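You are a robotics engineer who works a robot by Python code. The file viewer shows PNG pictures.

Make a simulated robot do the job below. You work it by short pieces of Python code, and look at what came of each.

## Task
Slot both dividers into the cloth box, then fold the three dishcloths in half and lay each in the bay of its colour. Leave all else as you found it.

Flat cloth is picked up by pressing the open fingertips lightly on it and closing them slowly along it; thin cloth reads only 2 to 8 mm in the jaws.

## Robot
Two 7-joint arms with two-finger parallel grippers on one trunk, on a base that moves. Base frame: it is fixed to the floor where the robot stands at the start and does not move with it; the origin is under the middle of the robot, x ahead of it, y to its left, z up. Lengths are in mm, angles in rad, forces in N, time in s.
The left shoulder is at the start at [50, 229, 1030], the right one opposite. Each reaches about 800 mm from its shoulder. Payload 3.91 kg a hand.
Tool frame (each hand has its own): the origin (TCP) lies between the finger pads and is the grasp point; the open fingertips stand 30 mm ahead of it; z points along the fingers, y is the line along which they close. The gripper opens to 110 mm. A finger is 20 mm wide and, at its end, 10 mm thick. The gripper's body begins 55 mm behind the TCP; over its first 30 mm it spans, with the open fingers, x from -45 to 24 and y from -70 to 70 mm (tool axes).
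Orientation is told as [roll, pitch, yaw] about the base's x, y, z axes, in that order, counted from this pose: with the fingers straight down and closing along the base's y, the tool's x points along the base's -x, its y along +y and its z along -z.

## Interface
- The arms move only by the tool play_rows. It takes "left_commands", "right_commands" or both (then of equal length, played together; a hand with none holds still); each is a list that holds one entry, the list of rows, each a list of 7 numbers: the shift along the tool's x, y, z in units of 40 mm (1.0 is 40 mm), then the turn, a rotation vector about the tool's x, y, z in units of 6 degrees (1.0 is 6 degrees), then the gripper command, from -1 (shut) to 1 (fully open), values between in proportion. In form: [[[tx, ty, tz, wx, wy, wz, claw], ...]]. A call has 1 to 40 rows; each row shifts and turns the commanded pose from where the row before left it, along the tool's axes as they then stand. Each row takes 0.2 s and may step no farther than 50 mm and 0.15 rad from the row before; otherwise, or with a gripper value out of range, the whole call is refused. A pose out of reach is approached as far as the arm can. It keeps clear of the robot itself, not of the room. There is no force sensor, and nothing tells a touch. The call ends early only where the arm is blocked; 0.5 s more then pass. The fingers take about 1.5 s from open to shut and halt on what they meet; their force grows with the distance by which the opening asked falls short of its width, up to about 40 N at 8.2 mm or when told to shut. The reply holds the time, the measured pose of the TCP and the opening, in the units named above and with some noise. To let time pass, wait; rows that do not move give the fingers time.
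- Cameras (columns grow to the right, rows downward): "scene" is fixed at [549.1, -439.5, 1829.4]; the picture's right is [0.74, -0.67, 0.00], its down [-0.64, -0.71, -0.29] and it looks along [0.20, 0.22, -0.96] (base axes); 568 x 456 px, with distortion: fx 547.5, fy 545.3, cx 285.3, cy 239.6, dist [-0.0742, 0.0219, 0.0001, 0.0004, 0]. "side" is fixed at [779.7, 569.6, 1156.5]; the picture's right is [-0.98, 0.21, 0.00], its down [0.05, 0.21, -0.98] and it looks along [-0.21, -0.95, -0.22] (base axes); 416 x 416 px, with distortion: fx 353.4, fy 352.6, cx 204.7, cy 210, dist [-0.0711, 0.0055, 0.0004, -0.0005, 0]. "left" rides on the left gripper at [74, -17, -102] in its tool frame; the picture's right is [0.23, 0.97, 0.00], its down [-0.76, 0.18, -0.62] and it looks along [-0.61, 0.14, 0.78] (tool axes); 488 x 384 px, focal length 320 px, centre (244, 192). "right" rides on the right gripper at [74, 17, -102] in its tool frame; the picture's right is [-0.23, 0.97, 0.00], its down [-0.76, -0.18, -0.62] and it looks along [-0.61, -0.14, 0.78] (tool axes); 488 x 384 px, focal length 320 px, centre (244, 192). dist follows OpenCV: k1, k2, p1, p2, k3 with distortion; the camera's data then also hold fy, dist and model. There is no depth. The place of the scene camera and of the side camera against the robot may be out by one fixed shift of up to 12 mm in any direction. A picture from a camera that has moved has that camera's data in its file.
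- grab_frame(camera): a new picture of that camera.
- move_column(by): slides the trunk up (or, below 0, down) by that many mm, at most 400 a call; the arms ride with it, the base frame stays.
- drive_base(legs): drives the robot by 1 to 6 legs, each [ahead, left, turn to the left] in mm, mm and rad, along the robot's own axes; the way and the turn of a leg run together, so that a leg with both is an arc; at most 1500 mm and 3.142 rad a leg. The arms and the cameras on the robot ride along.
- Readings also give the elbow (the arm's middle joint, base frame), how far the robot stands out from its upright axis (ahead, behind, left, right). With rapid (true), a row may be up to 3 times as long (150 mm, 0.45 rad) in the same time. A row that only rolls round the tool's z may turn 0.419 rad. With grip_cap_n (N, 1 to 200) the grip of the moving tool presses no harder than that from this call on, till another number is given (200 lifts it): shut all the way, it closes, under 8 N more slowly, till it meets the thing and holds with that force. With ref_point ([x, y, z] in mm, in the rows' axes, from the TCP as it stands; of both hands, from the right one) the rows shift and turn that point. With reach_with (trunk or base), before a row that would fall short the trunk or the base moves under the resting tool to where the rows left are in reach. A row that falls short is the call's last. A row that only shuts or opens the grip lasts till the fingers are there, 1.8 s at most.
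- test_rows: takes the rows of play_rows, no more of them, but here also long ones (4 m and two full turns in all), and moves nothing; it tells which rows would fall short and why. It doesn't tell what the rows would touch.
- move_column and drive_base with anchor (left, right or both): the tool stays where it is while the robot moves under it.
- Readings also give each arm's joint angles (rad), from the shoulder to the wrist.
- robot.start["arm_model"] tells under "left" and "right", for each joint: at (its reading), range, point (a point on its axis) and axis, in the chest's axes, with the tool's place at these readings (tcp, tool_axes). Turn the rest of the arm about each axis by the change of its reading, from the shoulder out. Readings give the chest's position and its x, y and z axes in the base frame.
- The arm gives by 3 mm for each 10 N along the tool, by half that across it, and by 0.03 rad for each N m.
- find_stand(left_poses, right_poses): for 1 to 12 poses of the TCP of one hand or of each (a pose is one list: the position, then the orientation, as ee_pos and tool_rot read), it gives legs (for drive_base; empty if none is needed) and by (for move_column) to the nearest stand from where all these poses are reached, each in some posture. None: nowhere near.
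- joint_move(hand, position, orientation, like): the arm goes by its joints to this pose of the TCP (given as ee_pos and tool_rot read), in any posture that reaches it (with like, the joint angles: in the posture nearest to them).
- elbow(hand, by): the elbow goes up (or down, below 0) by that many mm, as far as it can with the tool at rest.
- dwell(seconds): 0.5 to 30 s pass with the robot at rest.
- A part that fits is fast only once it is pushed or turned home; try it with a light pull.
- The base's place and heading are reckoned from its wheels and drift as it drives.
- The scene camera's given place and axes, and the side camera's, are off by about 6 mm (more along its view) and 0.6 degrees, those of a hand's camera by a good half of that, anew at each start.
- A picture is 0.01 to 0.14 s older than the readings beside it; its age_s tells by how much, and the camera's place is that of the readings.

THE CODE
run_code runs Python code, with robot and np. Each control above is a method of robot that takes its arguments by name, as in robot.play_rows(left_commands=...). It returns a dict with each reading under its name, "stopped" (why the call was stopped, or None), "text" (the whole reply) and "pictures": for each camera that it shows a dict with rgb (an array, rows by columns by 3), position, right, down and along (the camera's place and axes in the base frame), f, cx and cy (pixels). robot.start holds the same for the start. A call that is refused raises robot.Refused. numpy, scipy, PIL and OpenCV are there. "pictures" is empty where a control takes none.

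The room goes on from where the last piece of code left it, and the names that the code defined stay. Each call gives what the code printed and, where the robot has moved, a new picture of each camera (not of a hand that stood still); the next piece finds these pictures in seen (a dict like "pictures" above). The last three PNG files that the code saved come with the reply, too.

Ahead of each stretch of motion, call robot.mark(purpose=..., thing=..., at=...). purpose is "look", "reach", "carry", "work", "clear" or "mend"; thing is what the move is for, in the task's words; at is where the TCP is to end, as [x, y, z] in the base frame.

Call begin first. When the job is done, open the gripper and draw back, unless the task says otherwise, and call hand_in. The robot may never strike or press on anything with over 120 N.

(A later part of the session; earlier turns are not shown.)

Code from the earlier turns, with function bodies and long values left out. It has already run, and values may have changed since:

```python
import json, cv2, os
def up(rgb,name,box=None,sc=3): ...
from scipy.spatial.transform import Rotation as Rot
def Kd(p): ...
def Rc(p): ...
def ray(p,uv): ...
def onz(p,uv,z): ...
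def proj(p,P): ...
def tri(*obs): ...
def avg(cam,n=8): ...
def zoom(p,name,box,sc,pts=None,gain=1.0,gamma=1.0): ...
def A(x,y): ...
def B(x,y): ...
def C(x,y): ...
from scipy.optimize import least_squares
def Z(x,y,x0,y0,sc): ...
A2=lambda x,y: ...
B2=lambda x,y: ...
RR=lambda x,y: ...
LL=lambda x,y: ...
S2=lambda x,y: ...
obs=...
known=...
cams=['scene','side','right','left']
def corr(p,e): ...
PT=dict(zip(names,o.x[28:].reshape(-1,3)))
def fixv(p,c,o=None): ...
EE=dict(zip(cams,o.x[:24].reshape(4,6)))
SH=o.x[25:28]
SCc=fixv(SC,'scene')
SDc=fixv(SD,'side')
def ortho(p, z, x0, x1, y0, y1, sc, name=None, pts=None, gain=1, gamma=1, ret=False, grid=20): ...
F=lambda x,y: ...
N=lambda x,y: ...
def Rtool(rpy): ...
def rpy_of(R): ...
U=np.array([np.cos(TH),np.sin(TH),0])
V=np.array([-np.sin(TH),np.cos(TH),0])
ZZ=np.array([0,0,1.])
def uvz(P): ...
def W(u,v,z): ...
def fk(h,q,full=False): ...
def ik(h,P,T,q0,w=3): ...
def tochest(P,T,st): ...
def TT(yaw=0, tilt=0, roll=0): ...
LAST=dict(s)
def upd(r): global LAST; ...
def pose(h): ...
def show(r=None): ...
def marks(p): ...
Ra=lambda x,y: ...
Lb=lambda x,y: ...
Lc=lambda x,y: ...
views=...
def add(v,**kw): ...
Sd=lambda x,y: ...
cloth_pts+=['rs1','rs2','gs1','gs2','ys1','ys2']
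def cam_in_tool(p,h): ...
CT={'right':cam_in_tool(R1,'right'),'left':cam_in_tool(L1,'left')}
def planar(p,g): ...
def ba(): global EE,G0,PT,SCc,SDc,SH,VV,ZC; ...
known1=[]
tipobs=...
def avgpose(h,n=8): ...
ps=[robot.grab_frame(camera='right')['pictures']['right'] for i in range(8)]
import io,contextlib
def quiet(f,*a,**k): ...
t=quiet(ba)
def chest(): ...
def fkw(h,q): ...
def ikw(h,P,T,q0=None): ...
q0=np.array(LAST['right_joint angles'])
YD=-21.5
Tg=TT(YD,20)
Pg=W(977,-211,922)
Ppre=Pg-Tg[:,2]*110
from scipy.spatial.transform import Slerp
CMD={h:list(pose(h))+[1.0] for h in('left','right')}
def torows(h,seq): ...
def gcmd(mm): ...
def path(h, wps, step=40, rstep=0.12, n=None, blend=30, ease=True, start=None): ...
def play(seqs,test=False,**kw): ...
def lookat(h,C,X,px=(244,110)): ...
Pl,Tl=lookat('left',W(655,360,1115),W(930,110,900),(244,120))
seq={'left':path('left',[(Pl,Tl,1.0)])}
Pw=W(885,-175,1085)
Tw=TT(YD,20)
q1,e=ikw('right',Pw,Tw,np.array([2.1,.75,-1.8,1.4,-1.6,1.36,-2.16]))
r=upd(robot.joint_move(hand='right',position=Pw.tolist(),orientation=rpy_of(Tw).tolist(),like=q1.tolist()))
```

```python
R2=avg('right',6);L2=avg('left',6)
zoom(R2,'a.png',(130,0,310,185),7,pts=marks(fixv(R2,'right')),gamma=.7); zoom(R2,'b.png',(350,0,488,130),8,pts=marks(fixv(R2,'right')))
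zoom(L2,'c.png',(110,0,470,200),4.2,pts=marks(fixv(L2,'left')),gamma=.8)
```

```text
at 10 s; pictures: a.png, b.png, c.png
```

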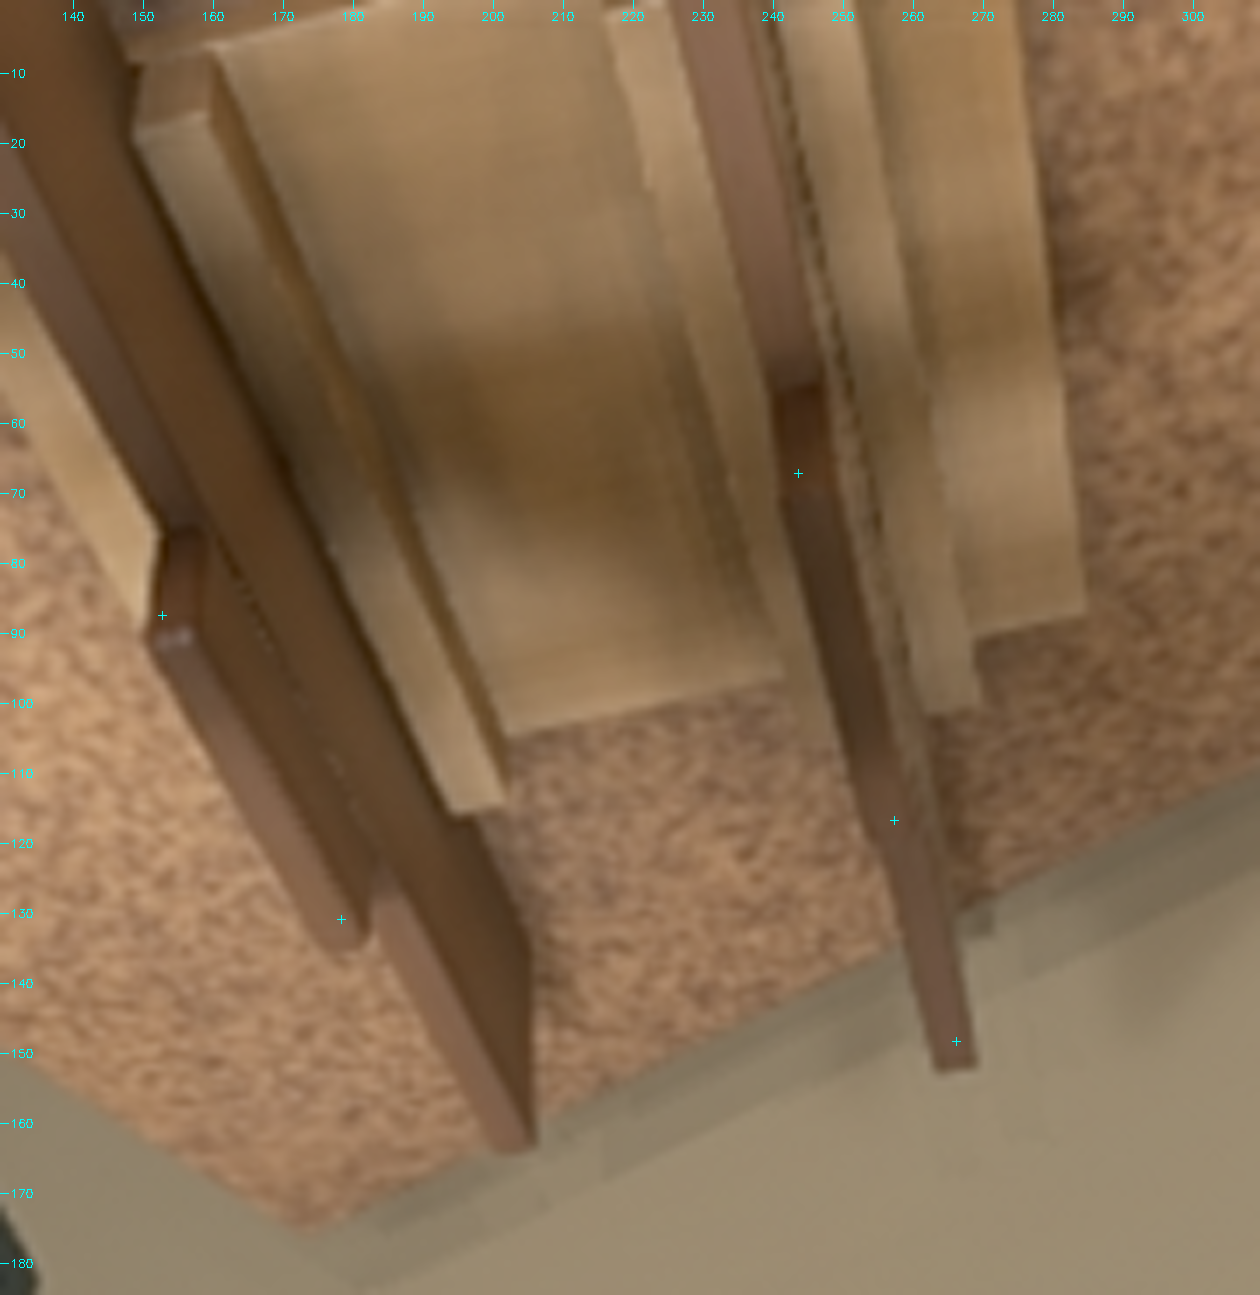

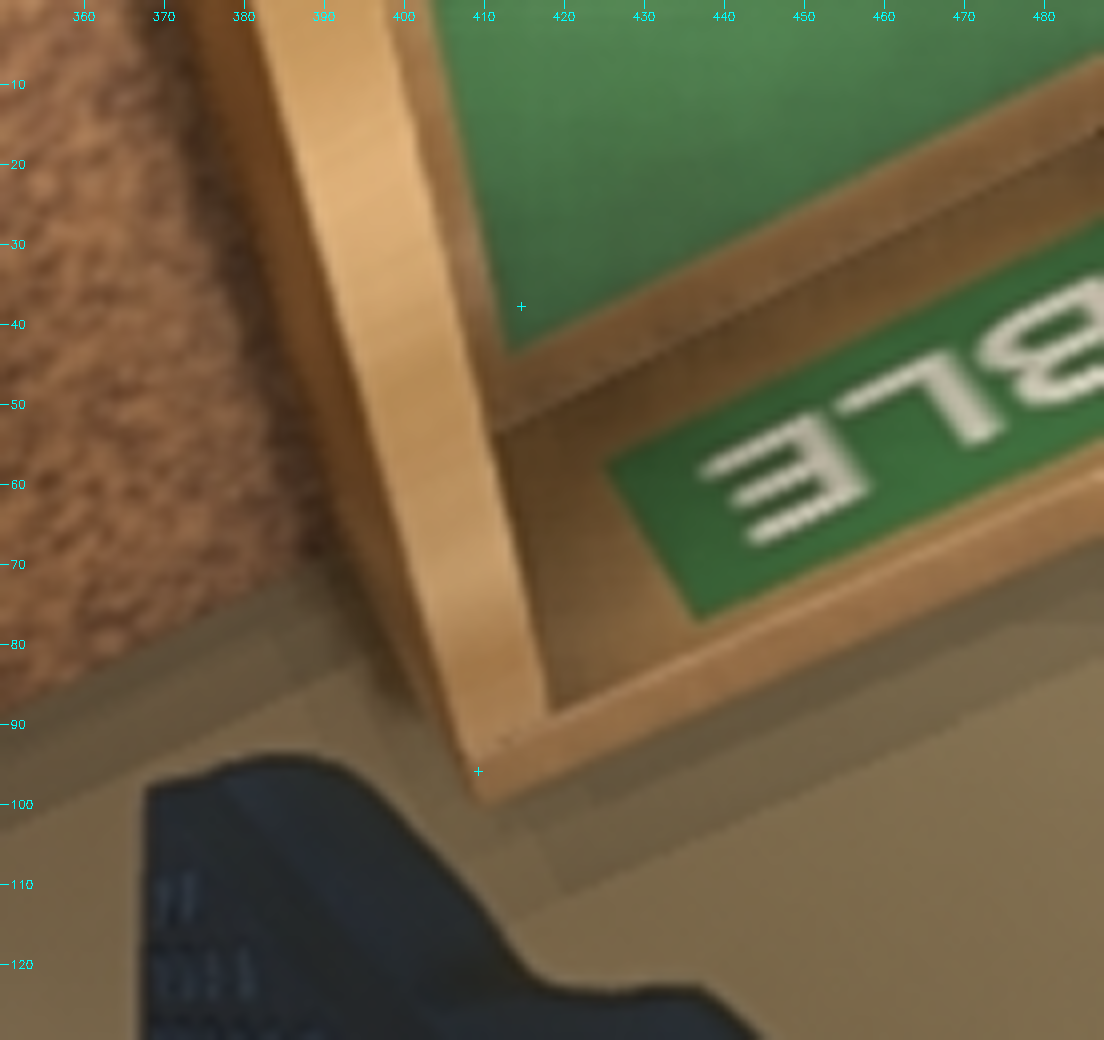

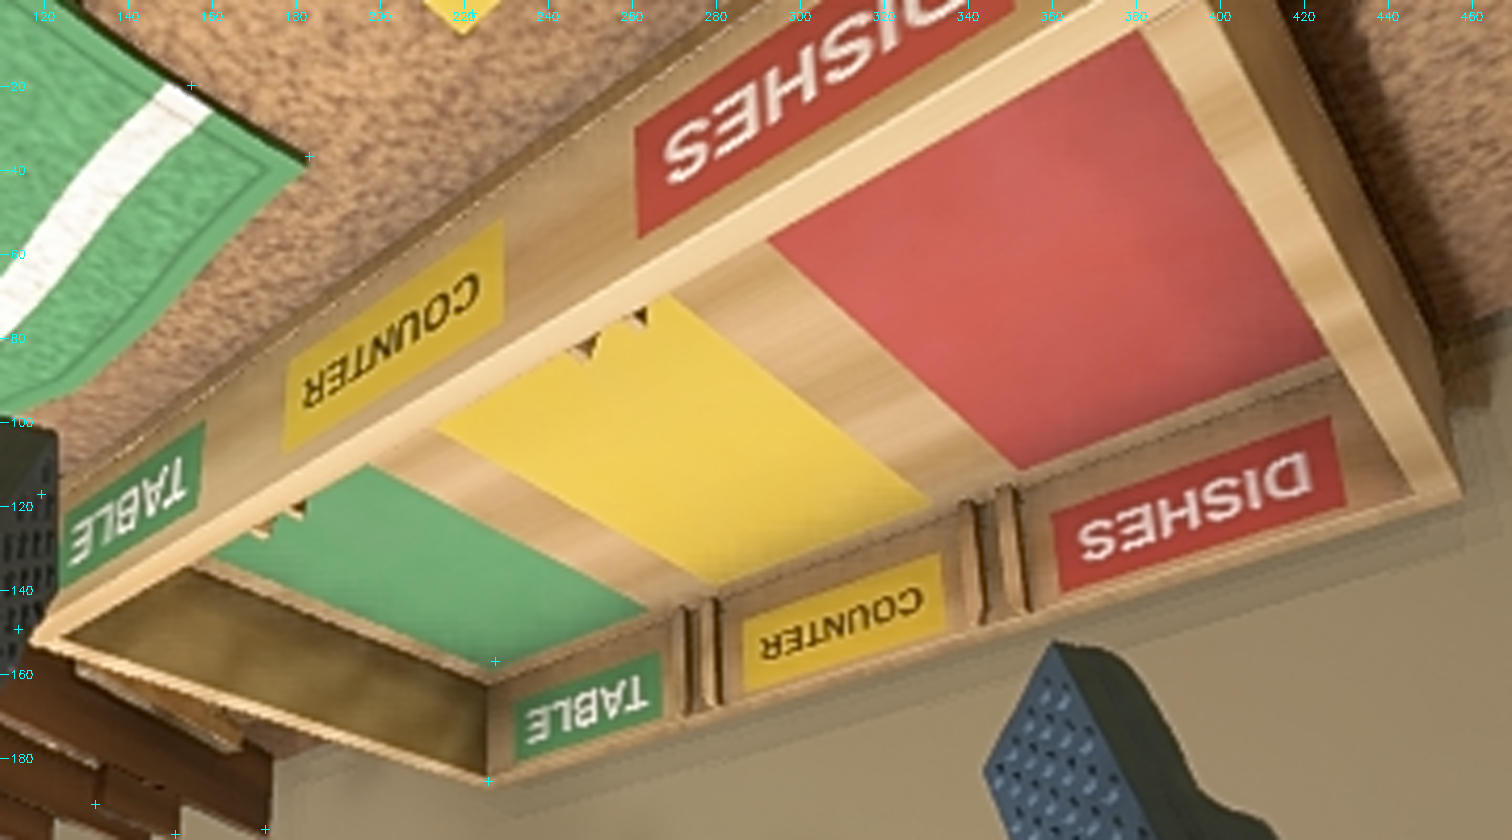

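```python
views['r2']=(R2,'right',1); views['l2']=(L2,'left',1)
Ra2=lambda x,y:Z(x,y,130,0,7); Rb2=lambda x,y:Z(x,y,350,0,8); Lc2=lambda x,y:Z(x,y,110,0,4.2)
add('r2',d1_ft=Ra2(956,1071),d2_ft=Ra2(517,1151),d2_tn=Ra2(173,638),d2_tf=Ra2(346,948),d1_tn=Ra2(805,492),box_FR_top=Rb2(484,809),green_mat_FR=Rb2(507,356),FRin=Rb2(550,712),lab1=Rb2(700,625),lab2=Rb2(603,463))
add('l2',gFL=Lc2(307,163),gs2=Lc2(191,97),yFR=Lc2(463,33),box_NR_top=Lc2(27,641),box_FR_top=Lc2(490,787),green_mat_FR=Lc2(495,670),FRin=Lc2(490,773),lab1=Lc2(516,762),lab2=Lc2(513,704),
    gFLm=Lc2(651,609),yFRm=Lc2(714,585),yFLm=Lc2(931,504),rFRm=Lc2(1023,472),FLtop=Lc2(1466,497),FLin=Lc2(1417,493),
    c1=Lc2(503,219),c2=Lc2(504,327),c3=Lc2(282,454),c4=Lc2(288,358),t1=Lc2(207,421),t2=Lc2(200,490),s1=Lc2(635,129),s2=Lc2(638,240),NRin=Lc2(61,637))
add('l1',c1=Lc(219,455),c2=Lc(229,535),c3=Lb(948,724),c4=Lb(964,648),t1=Lb(759,605),t2=Lb(728,681),s1=Lc(407,494),s2=Lc(424,574),NRin=Lb(137,641))
add('sc',gFLm=F(683,1105),yFRm=F(570,953),yFLm=F(238,508),rFRm=F(125,354),FRin=A(1186,718),NRin=A(677,1019),lab1=A(1151,690),lab2=A(1133,718))
add('sd',s1=C(386,652),s2=C(384,567),FRin=Sd(173,369),NRin=Sd(994,369))
del obs['green mat FR']['sc']; del obs['d1 tf']['sd']
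import inspect
src=None
def ba():
    global EE,SH,G0,PT,ZC,VV,SCc,SDc
    names=[n for n in obs if len(obs[n])>1]
    X0=[tri(*[(views[v][0],uv) for v,uv in obs[n].items()])[0] for n in names]
    hv=[v for v in views if views[v][1] in('left','right')]
    def mk(x):
        E=x[:24].reshape(4,6); sh=x[25:28]; g=x[28:31]; pe=x[31:31+6*len(hv)].reshape(-1,6); Vw={}
        for v,(p,c,ep) in views.items():
            q=corr(p,E[cams.index(c)]+(pe[hv.index(v)] if v in hv else 0))
            if c in('scene','side'): q['position']=q['position']+sh
            Vw[v]=q
        return Vw,{v:(planar(q,g) if views[v][2]==0 else q) for v,q in Vw.items()}
    n0=31+6*len(hv)
    byv={v:([i for i,n in enumerate(names) if v in obs[n]],np.array([obs[n][v] for n in names if v in obs[n]])) for v in views}
    grp=[[i for i,n in enumerate(names) if n in g] for g in level]
    ic=[i for i,n in enumerate(names) if n in cloth_pts]
    def res(x):
        E=x[:24].reshape(4,6); X=x[n0:].reshape(-1,3); V0,Vw=mk(x); r=[]
        for v,(ii,uv) in byv.items():
            if ii: r+=list(((proj(Vw[v],X[ii])-uv)/0.5).ravel())
        r+=list((X[ic,2]-x[24])/0.4)
        for g in grp: r+=list((X[g,2]-X[g,2].mean())/0.3)
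        for v,uv,P in known: r+=list((proj(V0[v],P)[0]-uv)/0.8)
        for v,uv,P in known1: r+=list((proj(Vw[v],P)[0]-uv)/0.6)
        for h,uv,P in tipobs: r+=list((proj(corr(CT[h],E[cams.index(h)]),P)[0]-uv)/1.0)
        r+=list(x[25:28]/5)+list(x[28:31]/[5,5,.4])+list((x[31:n0].reshape(-1,6)/[.7,.7,.7,.14,.14,.14]).ravel())
        for i,c in enumerate(cams):
            k=1 if i<2 else .55
            r+=list(E[i,:3]/(np.array([4,4,9])*k))+list(E[i,3:]/(.45*k))
        return np.array(r)
    x0=np.r_[np.zeros(24),853,np.zeros(n0-25),np.ravel(X0)]
    o=least_squares(res,x0,loss='soft_l1',f_scale=2,x_scale='jac',max_nfev=25)
    sd=np.sqrt(np.diag(np.linalg.inv(o.jac.T@o.jac)))
    EE=dict(zip(cams,o.x[:24].reshape(4,6))); SH=o.x[25:28]; G0=o.x[28:31]; ZC=o.x[24]; PT=dict(zip(names,o.x[n0:].reshape(-1,3))); VV=mk(o.x)[1]; SCc=VV['sc'];SDc=VV['sd']
    print('cost',o.cost,'zc',ZC,sd[24],'sh',SH,'g',G0); print(EE); print(dict(zip(hv,o.x[31:n0].reshape(-1,6))))
    for (n,P),e in zip(PT.items(),sd[n0:].reshape(-1,3)): print(n,uvz(P),e.round(1),{v:round(float(np.linalg.norm(proj(VV[v],P)[0]-uv)),1) for v,uv in obs[n].items()})
level=[['box NL top','box NR top','box FR top','FRin','NRin'],['green mat FR','gFLm','yFRm','yFLm','rFRm'],['d1 nt','d2 nt','d1 ft','d2 ft'],['d1 tn','d2 tn','d1 tf','d2 tf'],['c2','c3','t2','s2','lab1'],['c1','c4','t1','s1','lab2']]
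tipobs=[(h,uv,[P[0]*.94,P[1],P[2]]) for h,uv,P in tipobs]
ba()
```

```text
cost 131.8985915664635 zc 856.1772803317216 0.9701978100092482 sh [-2.75  1.31 -6.03] g [5.25 0.99 0.03]
{'scene': array([-4.21,  3.19, 24.86,  0.76,  0.17,  0.24]), 'side': array([-0.37,  1.6 ,  3.1 ,  0.27,  0.16,  0.34]), 'right': array([ 0.75, -1.29,  7.31, -0.1 , -0.41,  0.26]), 'left': array([ 0.76, -1.42, -0.91,  0.11,  0.29,  0.16])}
{'r0': array([-0.01,  0.1 , -0.2 , -0.01, -0.  , -0.07]), 'l0': array([ 0.01,  0.44, -0.07,  0.01, -0.  ,  0.02]), 'r1': array([ 0.59,  0.48,  0.08,  0.11, -0.14,  0.01]), 'l1': array([-0.04,  0.25, -0.5 ,  0.03,  0.08,  0.04]), 'r2': array([-0.18, -1.27, -0.18, -0.33,  0.02,  0.13]), 'l2': array([-0.31, -0.07,  0.6 , -0.  ,  0.04,  0.06])}
yNL [623.56 381.41 856.13] [1.2 1.4 1. ] {'sc': 0.1, 'sd': 0.1}
yFL [818.75 375.53 856.17] [1.2 1.2 1. ] {'sc': 0.2, 'sd': 0.0, 'l1': 0.2}
yFR [813.82 182.28 857.03] [0.9 0.8 1.1] {'sc': 0.6, 'sd': 1.1, 'l1': 0.6, 'l2': 0.5}
yNR [617.85 187.09 856.24] [1.1 1.2 1. ] {'sc': 0.4, 'sd': 0.3, 'l0': 0.1}
gNL [620.72 121.41 856.05] [1.  1.2 1. ] {'sc': 0.3, 'sd': 0.1, 'l0': 0.4}
gFL [815.63 122.23 856.  ] [0.9 0.8 1. ] {'sc': 0.4, 'sd': 0.4, 'l1': 0.5, 'l2': 0.9}
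gFR [818.13 -72.82 856.16] [0.8 1.  1. ] {'sc': 0.5, 'sd': 0.2, 'r1': 0.4, 'l1': 0.2}
gNR [621.87 -74.11 855.91] [1.1 1.2 1. ] {'sc': 0.2, 'sd': 0.8, 'r0': 0.3}
rNL [ 627.96 -129.28  856.06] [1.1 1.2 1. ] {'sc': 0.2, 'sd': 0.3, 'r0': 0.1}
rFL [ 823.3  -142.42  856.15] [0.9 1.1 1. ] {'sc': 0.3, 'sd': 0.5, 'r1': 0.2}
rFR [ 811.01 -335.83  856.21] [1.  1.6 1. ] {'sc': 0.2, 'sd': 0.3, 'r1': 0.2}
rNR [ 616.55 -323.07  856.3 ] [1.3 1.5 1. ] {'sc': 0.2, 'sd': 0.3, 'r0': 0.3}
box NL top [851.58 316.49 908.74] [1.2 1.3 1. ] {'sc': 0.3, 'sd': 0.3}
box NR top [852.97 -90.2  908.75] [0.9 1.1 1. ] {'sc': 0.3, 'sd': 0.9, 'l1': 0.6, 'l2': 1.9}
box FR top [1091.69  -89.37  908.84] [1.5 1.3 1.1] {'sc': 0.6, 'sd': 0.7, 'r2': 0.3, 'l2': 0.3}
box NR bot [854.03 -88.71 853.88] [1.2 1.4 1.6] {'sc': 0.5, 'sd': 0.8}
green mat FR [1070.62  -66.84  860.12] [1.5 1.3 1.3] {'sd': 0.4, 'r2': 0.6, 'l2': 0.5}
d1 nt [ 873.75 -169.96  907.4 ] [1.  1.1 1.2] {'r1': 0.1, 'sc': 0.5, 'sd': 0.6}
d2 nt [ 844.6  -243.57  907.28] [0.9 1.2 1.2] {'r1': 0.3, 'sc': 0.5, 'sd': 0.4}
d2 tn [ 918.73 -272.27  929.24] [1.  1.4 1.1] {'r1': 0.1, 'sc': 0.3, 'sd': 0.5, 'r2': 0.2}
d1 nb [ 892.87 -170.06  830.02] [13.5  3.  22.3] {'r1': 0.3, 'sc': 6.5}
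d2 nb [ 844.85 -242.94  860.28] [1.1 1.4 1.7] {'r1': 0.3, 'sc': 0.5, 'sd': 0.2}
d1 tn [ 946.89 -199.41  929.36] [1.1 1.2 1.2] {'sc': 0.2, 'sd': 0.8, 'r2': 0.2}
d2 tf [ 971.25 -293.02  929.27] [1.2 1.6 1.1] {'sc': 0.3, 'sd': 0.4, 'r2': 0.1}
d1 ft [1074.36 -249.19  907.29] [1.5 1.7 1.2] {'sc': 0.3, 'sd': 0.6, 'r2': 0.3}
d2 ft [1045.09 -322.44  907.3 ] [1.4 1.9 1.2] {'sc': 0.2, 'r2': 0.2}
rs1 [ 777.62 -337.1   856.2 ] [1.  1.6 1. ] {'r1': 0.1, 'sc': 0.1, 'sd': 0.5}
rs2 [ 790.88 -142.8   856.12] [0.8 1.  1. ] {'r1': 0.1, 'sc': 0.2, 'sd': 0.4}
gs1 [784.05 -76.23 856.14] [0.8 1.  1. ] {'l1': 0.1, 'sc': 0.1, 'sd': 0.2}
gs2 [783.37 119.29 856.02] [0.8 0.8 1. ] {'l1': 0.2, 'sc': 0.5, 'sd': 0.1, 'l2': 0.3}
ys1 [779.87 179.35 856.4 ] [0.9 0.9 1. ] {'l1': 0.2, 'sc': 0.4, 'sd': 0.5}
ys2 [785.84 373.38 856.06] [1.2 1.2 1. ] {'l1': 0.1, 'sc': 0.5, 'sd': 0.5}
FRin [1081.21  -79.7   908.4 ] [1.4 1.2 1.1] {'r2': 0.4, 'l2': 0.9, 'sc': 0.4, 'sd': 0.3}
lab1 [1082.87  -61.62  902.3 ] [1.6 1.3 1. ] {'r2': 1.1, 'l2': 1.3, 'sc': 1.5}
lab2 [1082.9   -61.47  871.53] [1.6 1.3 1.1] {'r2': 0.2, 'l2': 2.3, 'sc': 0.6}
gFLm [1069.46   31.61  860.27] [1.6 1.3 1.3] {'l2': 0.3, 'sc': 0.4}
yFRm [1069.61   64.51  860.21] [1.6 1.3 1.3] {'l2': 0.2, 'sc': 0.1}
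yFLm [1069.6   162.76  860.21] [1.7 1.2 1.3] {'l2': 0.1, 'sc': 0.1}
rFRm [1070.28  197.67  860.26] [1.7 1.2 1.3] {'l2': 0.2, 'sc': 0.1}
c1 [850.07 158.67 871.24] [1.  0.8 1.1] {'l2': 0.1, 'l1': 0.1}
c2 [850.69 158.85 902.08] [1.  0.8 1. ] {'l2': 0.8, 'l1': 0.6}
c3 [850.12  70.01 901.97] [0.9 0.9 1. ] {'l2': 0.2, 'l1': 0.2}
c4 [850.12  69.61 871.13] [1.  1.  1.1] {'l2': 1.3, 'l1': 0.6}
t1 [850.66  26.6  871.27] [1.  1.  1.1] {'l2': 0.1, 'l1': 0.1}
t2 [850.27  27.66 901.81] [0.9 1.  1. ] {'l2': 3.6, 'l1': 0.5}
s1 [850.33 201.88 871.12] [1.  0.8 1.1] {'l2': 0.4, 'l1': 0.2, 'sd': 0.8}
s2 [850.22 201.55 901.74] [1.  0.8 1. ] {'l2': 0.3, 'l1': 0.6, 'sd': 1.0}
NRin [863.6  -80.13 908.54] [0.9 1.2 1. ] {'l2': 0.4, 'l1': 0.8, 'sc': 2.2, 'sd': 0.6}
at 10 s; pictures: none, as the robot has not moved
```

```python
c1_=(PT['d1 nt']+PT['d1 ft'])/2; dv=Tg[:,0]*[-1,-1,0]; dv/=np.linalg.norm(dv)
Pg=np.array([c1_[0],c1_[1],924.])-4*dv
robot.mark(purpose='reach',thing='divider',at=Pg.tolist())
seq={'right':path('right',[(Pg-Tg[:,2]*60,Tg,gcmd(46)),(Pg,Tg,gcmd(40))],step=32)}
play(seq); show()
R3=avg('right',4)
c=corr(CT['right'],EE['right'])
zoom(R3,'a.png',(130,0,400,270),4.5,pts=np.r_[marks(fixv(R3,'right')),proj(c,[[10,-20,30],[10,20,30],[10,0,30]])],gamma=.7)
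```

```text
right err uvz [-1.02 -0.47  0.4 ] deg [-0.18  0.12  0.11]
left uvz [ 743.32  277.43 1072.5 ] rpy deg [  9.11 -33.06 -68.93] open 109.9 q [1.834, 1.066, -1.059, 2.229, -1.293, 1.539, -2.834] elbow [ 587.44  599.3  1083.6 ]
right uvz [ 969.31 -208.58  924.4 ] rpy deg [ -0.23 -20.   -32.31] open 40.4 q [1.902, 0.82, -1.852, 1.436, -1.637, 1.372, -2.154] elbow [ 650.57 -335.53 1100.8 ]
t 12.3 stopped None base [394.0, 35.1, -0.191] chest [ 383.51  108.67 1030.5 ]
at 12 s; pictures: scene, right, side, a.png
```

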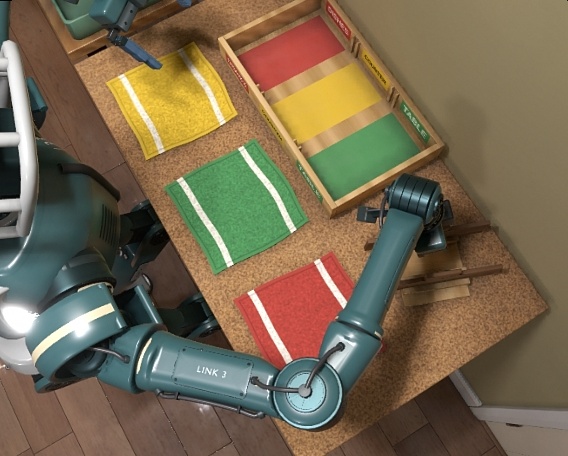

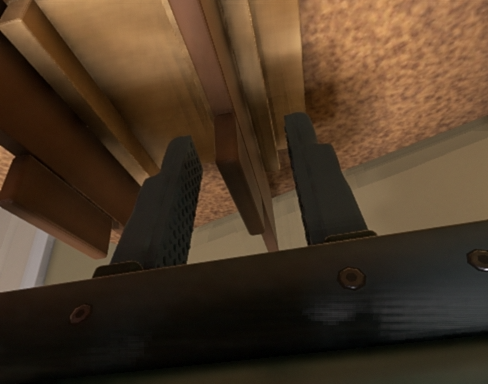

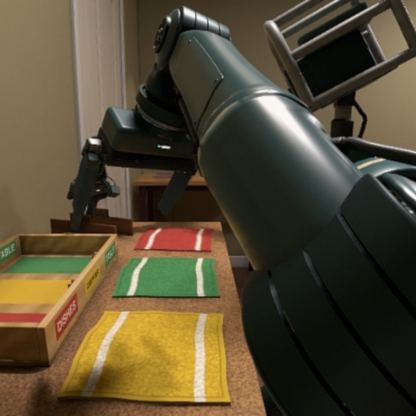

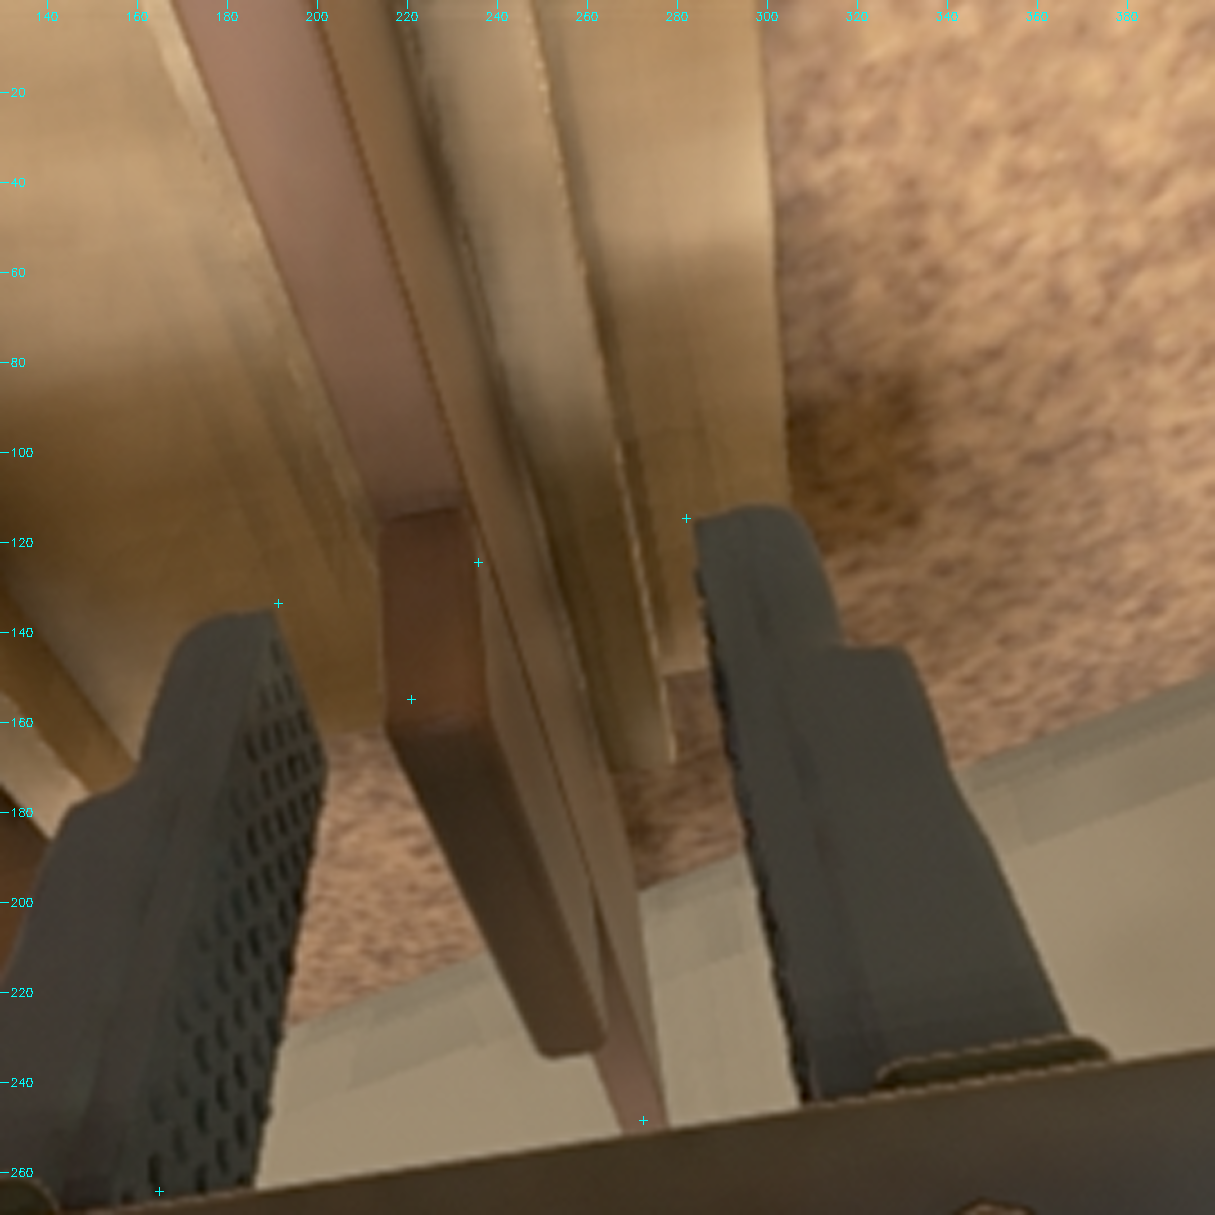

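```python
views['r3']=(R3,'right',1)
Ra3=lambda x,y:Z(x,y,130,0,4.5)
add('r3',d1_tn=Ra3(436,724),d1_tf=Ra3(574,1053))
del obs['d1 nb']; del obs['t2']['l2']
P0=CMD['right'][0]+Tg[:,1]*1.0
play({'right':[(P0,Tg,gcmd(26)),(P0,Tg,gcmd(14)),(P0,Tg,-1),(P0,Tg,-1)]}); print(LAST['right_opening'])
R4=avg('right',3)
robot.mark(purpose='carry',thing='divider',at=W(968,180,924).tolist())
if 4<LAST['right_opening']<12:
    play({'right':path('right',[(P0+ZZ*30,Tg,-1),(P0+ZZ*85-U*6,Tg,-1)],step=22)})
show()
```

```text
right err uvz [-0.7  -0.76  0.5 ] deg [-0.18  0.12  0.11]
7.4
right err uvz [-0.29 -1.85  0.  ] deg [-0.18  0.12  0.11]
left uvz [ 743.22  277.41 1072.5 ] rpy deg [  9.11 -33.06 -68.93] open 109.9 q [1.834, 1.066, -1.059, 2.229, -1.293, 1.539, -2.834] elbow [ 587.44  599.3  1083.6 ]
right uvz [ 964.4  -209.02 1009.  ] rpy deg [ -0.23 -20.   -32.31] open 7.4 q [2.021, 0.785, -1.782, 1.358, -1.567, 1.539, -2.222] elbow [ 643.46 -327.23 1126.1 ]
t 15.0 stopped None base [394.0, 35.1, -0.191] chest [ 383.51  108.67 1030.5 ]
at 15 s; pictures: scene, right, side
```

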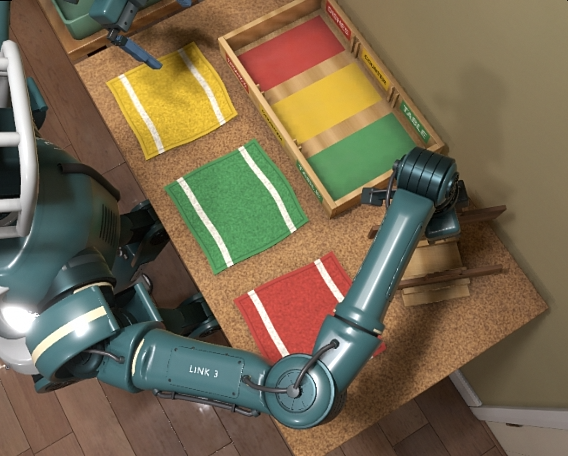

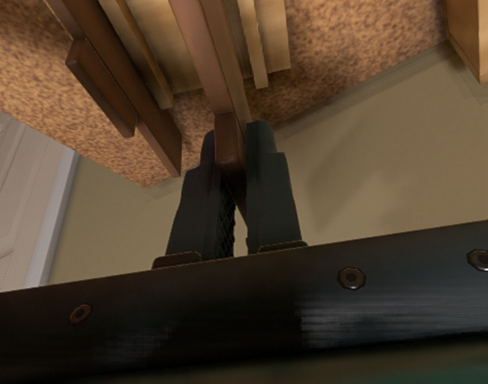

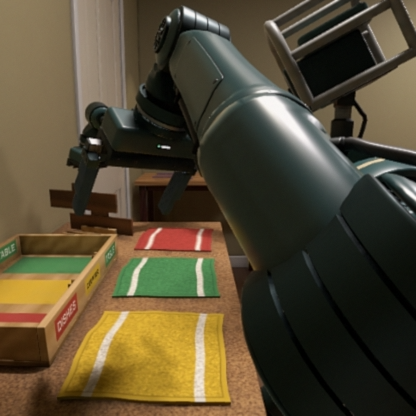

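```python
Ts=TT(0.15,20)
Ph=W(971.7-4,47.8,981)
robot.mark(purpose='carry',thing='divider',at=(Ph-ZZ*57).tolist())
seq={'right':path('right',[(W(964,20,1009),Ts,-1),(W(967,47.8,1000),Ts,-1),(Ph,Ts,-1)],step=32,blend=22)}
play(seq); show()
SCh=avg('scene',5);Lh=avg('left',5);SDh=avg('side',5);Rh=avg('right',3)
zoom(Lh,'a.png',(140,95,310,215),8,gamma=.75); zoom(SCh,'b.png',(280,55,430,175),9); zoom(SDh,'c.png',(0,205,120,295),10,gamma=.7)
```

```text
right err uvz [-0.34  0.47  0.9 ] deg [ 0.15 -0.08 -0.09]
left uvz [ 743.22  277.41 1072.6 ] rpy deg [  9.11 -33.17 -68.87] open 109.9 q [1.838, 1.065, -1.058, 2.225, -1.292, 1.541, -2.834] elbow [ 588.86  601.41 1080.9 ]
right uvz [967.36  48.27 981.9 ] rpy deg [  0.17 -20.05 -11.  ] open 7.4 q [1.936, 0.288, -1.724, 1.274, -1.513, 1.429, -2.159] elbow [ 716.93 -188.47 1134.9 ]
t 17.5 stopped None base [394.0, 35.1, -0.191] chest [ 382.86  107.83 1030.6 ]
at 17 s; pictures: scene, right, side, a.png, b.png, c.png
```

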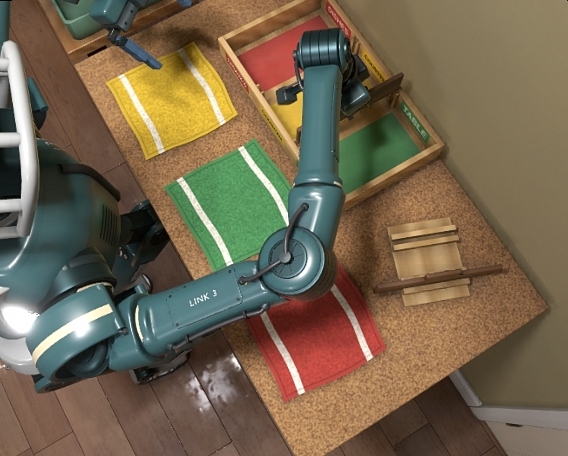

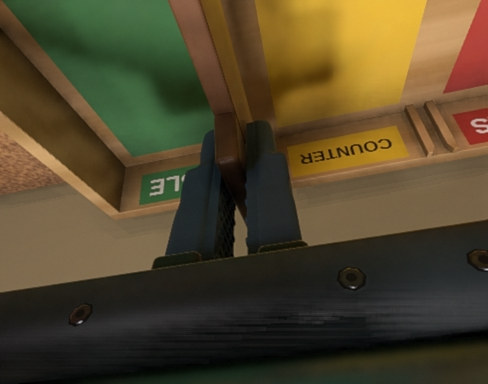

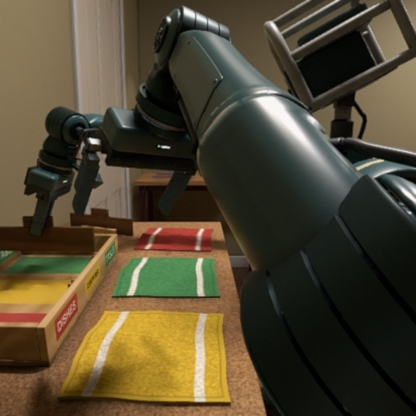

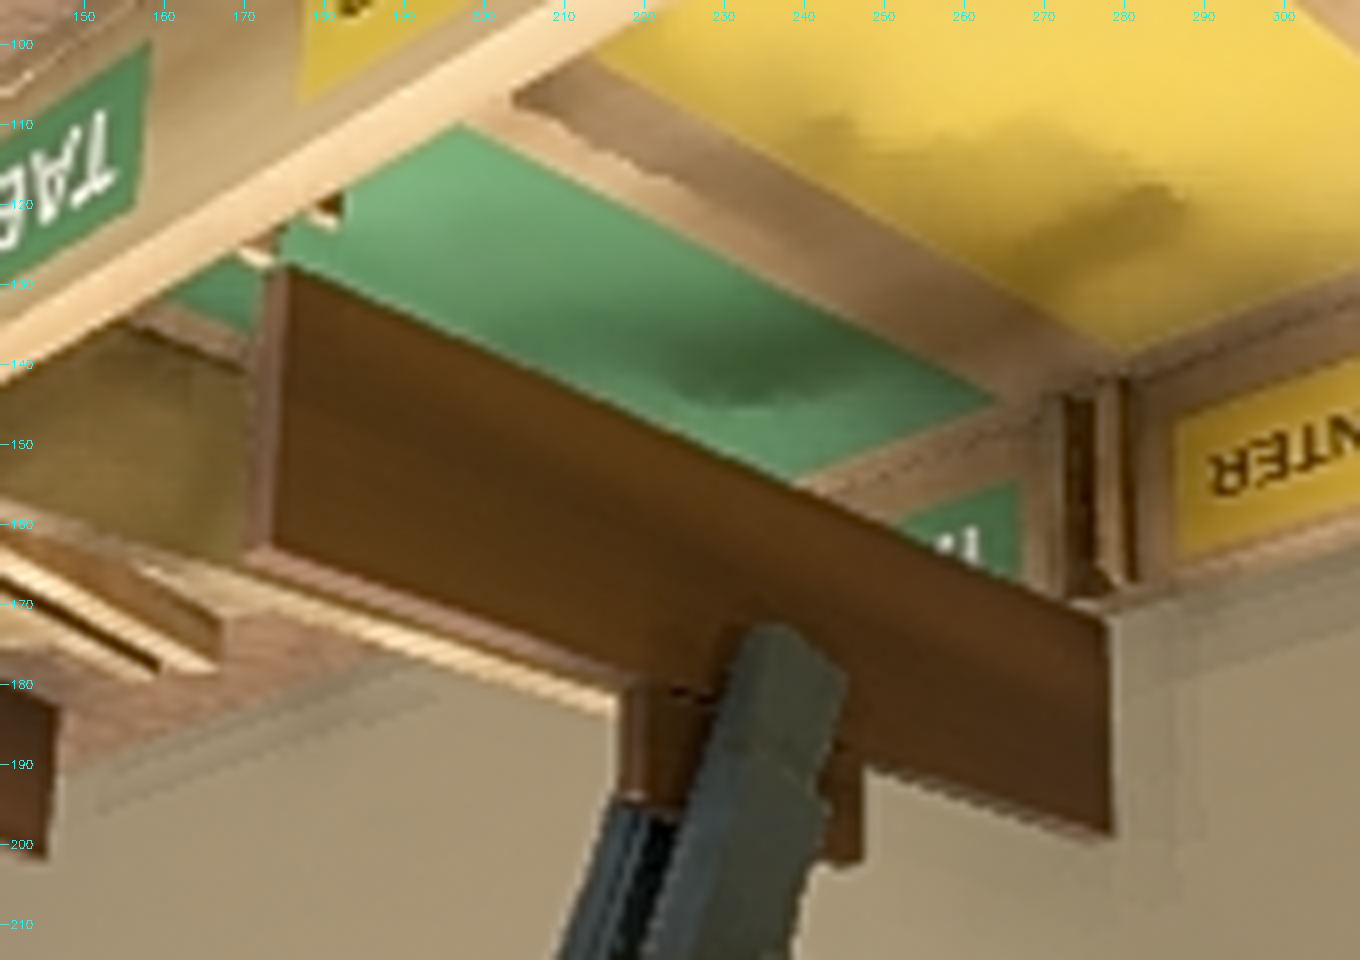

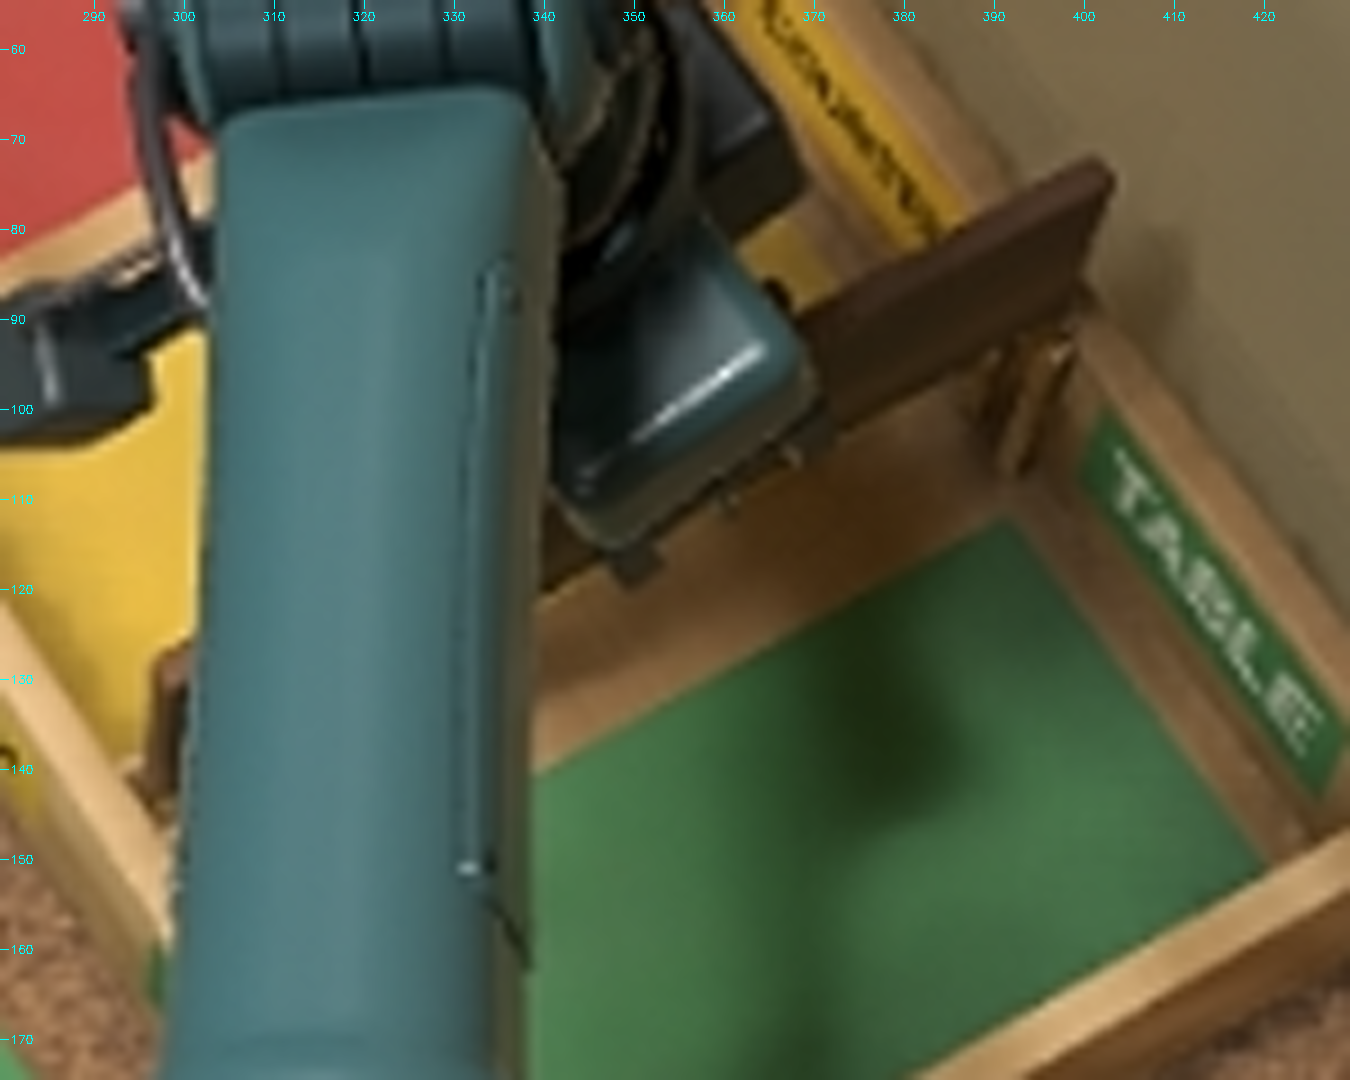

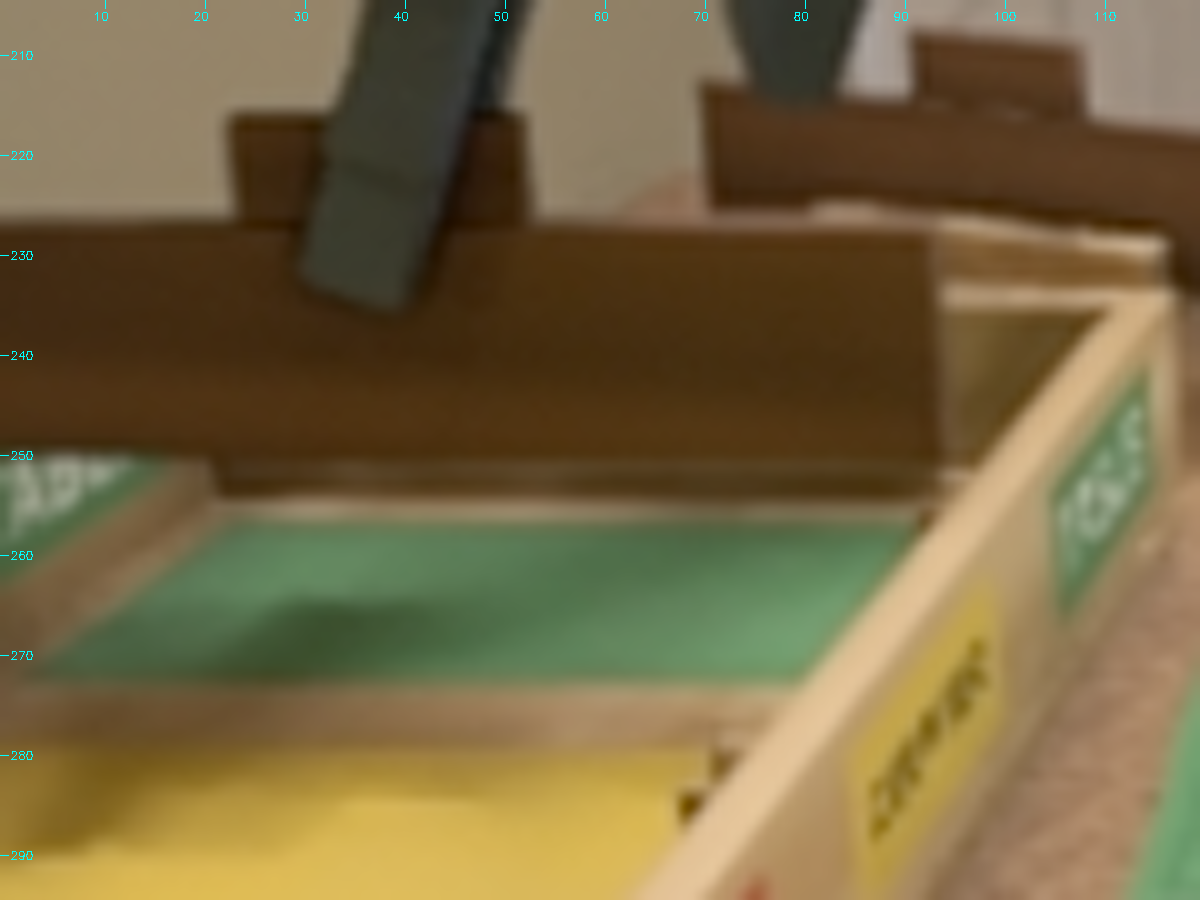

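```python
La=lambda x,y:Z(x,y,140,95,8); Sb=lambda x,y:Z(x,y,280,55,9); Sc_=lambda x,y:Z(x,y,0,205,10)
l2=VV['l2']
# check that the left camera has not shifted
def shift(p,q,box):
    x0,y0,x1,y1=box; a=p['rgb'][y0:y1,x0:x1].mean(2).astype(np.float32); b=q['rgb'][y0:y1,x0:x1].mean(2).astype(np.float32)
    w=np.eye(2,3,dtype=np.float32); cv2.findTransformECC(a,b,w,cv2.MOTION_TRANSLATION,(3,100,1e-6),None,3); return w[:,2]
d=shift(L2,Lh,(255,0,345,60)); print('left shift',d, shift(L2,Lh,(120,10,190,70)),shift(L2,Lh,(355,100,440,145)))
def T3(n,*o):
    X,e=tri(*o); print(n,uvz(X),e); return X
Lf=lambda x,y:np.array(La(x,y))-d
T3('near top c',(l2,Lf(259,552)),(SCc,Sb(160,662)),(SDc,Sc_(940,231)))
T3('near bot c',(l2,Lf(275,272)),(SCc,Sb(147,790)),(SDc,Sc_(949,461)))
T3('far top c',(l2,Lf(1105,838)),(SCc,Sb(1106,169)))
T3('rib nR1',(l2,Lf(322,219)),(SCc,N(715,838)))
T3('rib nR2',(l2,Lf(255,257)),(SCc,N(778,927)))
T3('rib fR1',(l2,Lf(1130,590)),(SCc,F(697,797)))
T3('rib fR2',(l2,Lf(1062,607)),(SCc,F(760,885)))
T3('rib nL1',(l2,Lc2(638,327)),(SCc,N(272,182)))
T3('rib nL2',(l2,Lc2(579,358)),(SCc,N(332,267)))
# inner wall lines
for n,p,uv in[('near inner, left',l2,Lf(420,148)),('near inner, left',l2,Lf(150,305)),('near inner, side',SDc,Sc_(960,478)),('near inner scene',SCc,N(690,845)),('far inner scene',SCc,F(660,742)),('far inner scene',SCc,F(820,950))]: print(n,uvz(onz(p,uv,908.6)))
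```

```text
left shift [ 0.05 -0.18] [ 0.05 -0.13] [ 0.08 -0.18]
near top c [863.84  48.38 964.29] [0.4  1.55 1.51]
near bot c [863.36  47.56 916.24] [0.4  0.87 0.83]
far top c [1081.05   47.24  963.9 ] [0.52 0.52]
rib nR1 [864.77  56.71 909.95] [0.27 0.27]
rib nR2 [864.91  39.12 910.26] [0.06 0.06]
rib fR1 [1078.97   57.43  910.45] [0.56 0.56]
rib fR2 [1078.52   39.56  910.06] [0.32 0.32]
rib nL1 [864.96 188.92 909.65] [0.78 0.78]
rib nL2 [864.92 170.7  909.78] [0.35 0.35]
near inner, left [863.43  82.94 908.6 ]
near inner, left [864.66   9.42 908.6 ]
near inner, side [865.65  36.57 908.6 ]
near inner scene [861.07  58.07 908.6 ]
far inner scene [1080.     68.86  908.6 ]
far inner scene [1080.45   25.76  908.6 ]
at 17 s; pictures: none, as the robot has not moved
```

```python
def zerr(h='right'):
    P,T=pose(h); Pf=fkw(h,LAST[h+'_joint angles'])[0]; return uvz(P-CMD[h][0]),uvz(Pf-CMD[h][0])
print(zerr())
robot.mark(purpose='work',thing='divider',at=(Ph-ZZ*57).tolist())
Pi=Ph-U*0.7+V*0.2
play({'right':path('right',[(Pi-ZZ*4,Ts,-1),(Pi-ZZ*18,Ts,-1)],step=6,blend=0,ease=False)}); e=zerr(); print(e)
if e[0][2]<2.2:
    play({'right':path('right',[(Pi-ZZ*55,Ts,-1)],step=9,ease=False)}); print(zerr())
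show()
Lh2=avg('left',4); zoom(Lh2,'a.png',(140,70,310,200),8,gamma=.75)
```

```text
(array([-0.34,  0.47,  0.9 ]), array([-0.52, -0.67,  1.2 ]))
right err uvz [ 0.65 -0.69  0.8 ] deg [ 0.15 -0.08 -0.09]
(array([ 0.65, -0.69,  0.8 ]), array([0.17, 0.06, 0.39]))
right err uvz [0.4  0.07 0.4 ] deg [ 0.15 -0.08 -0.09]
(array([0.4 , 0.07, 0.4 ]), array([ 0.41, -0.41,  0.45]))
left uvz [ 743.22  277.41 1072.6 ] rpy deg [  9.05 -33.06 -68.87] open 109.9 q [1.836, 1.065, -1.058, 2.225, -1.292, 1.541, -2.836] elbow [ 588.86  601.41 1080.9 ]
right uvz [967.4   48.07 926.4 ] rpy deg [  0.17 -20.05 -11.  ] open 7.4 q [1.855, 0.304, -1.768, 1.335, -1.581, 1.344, -2.101] elbow [ 724.49 -191.68 1109.2 ]
t 20.1 stopped None base [394.0, 35.1, -0.191] chest [ 382.88  107.74 1030.6 ]
at 20 s; pictures: scene, right, side, a.png
```

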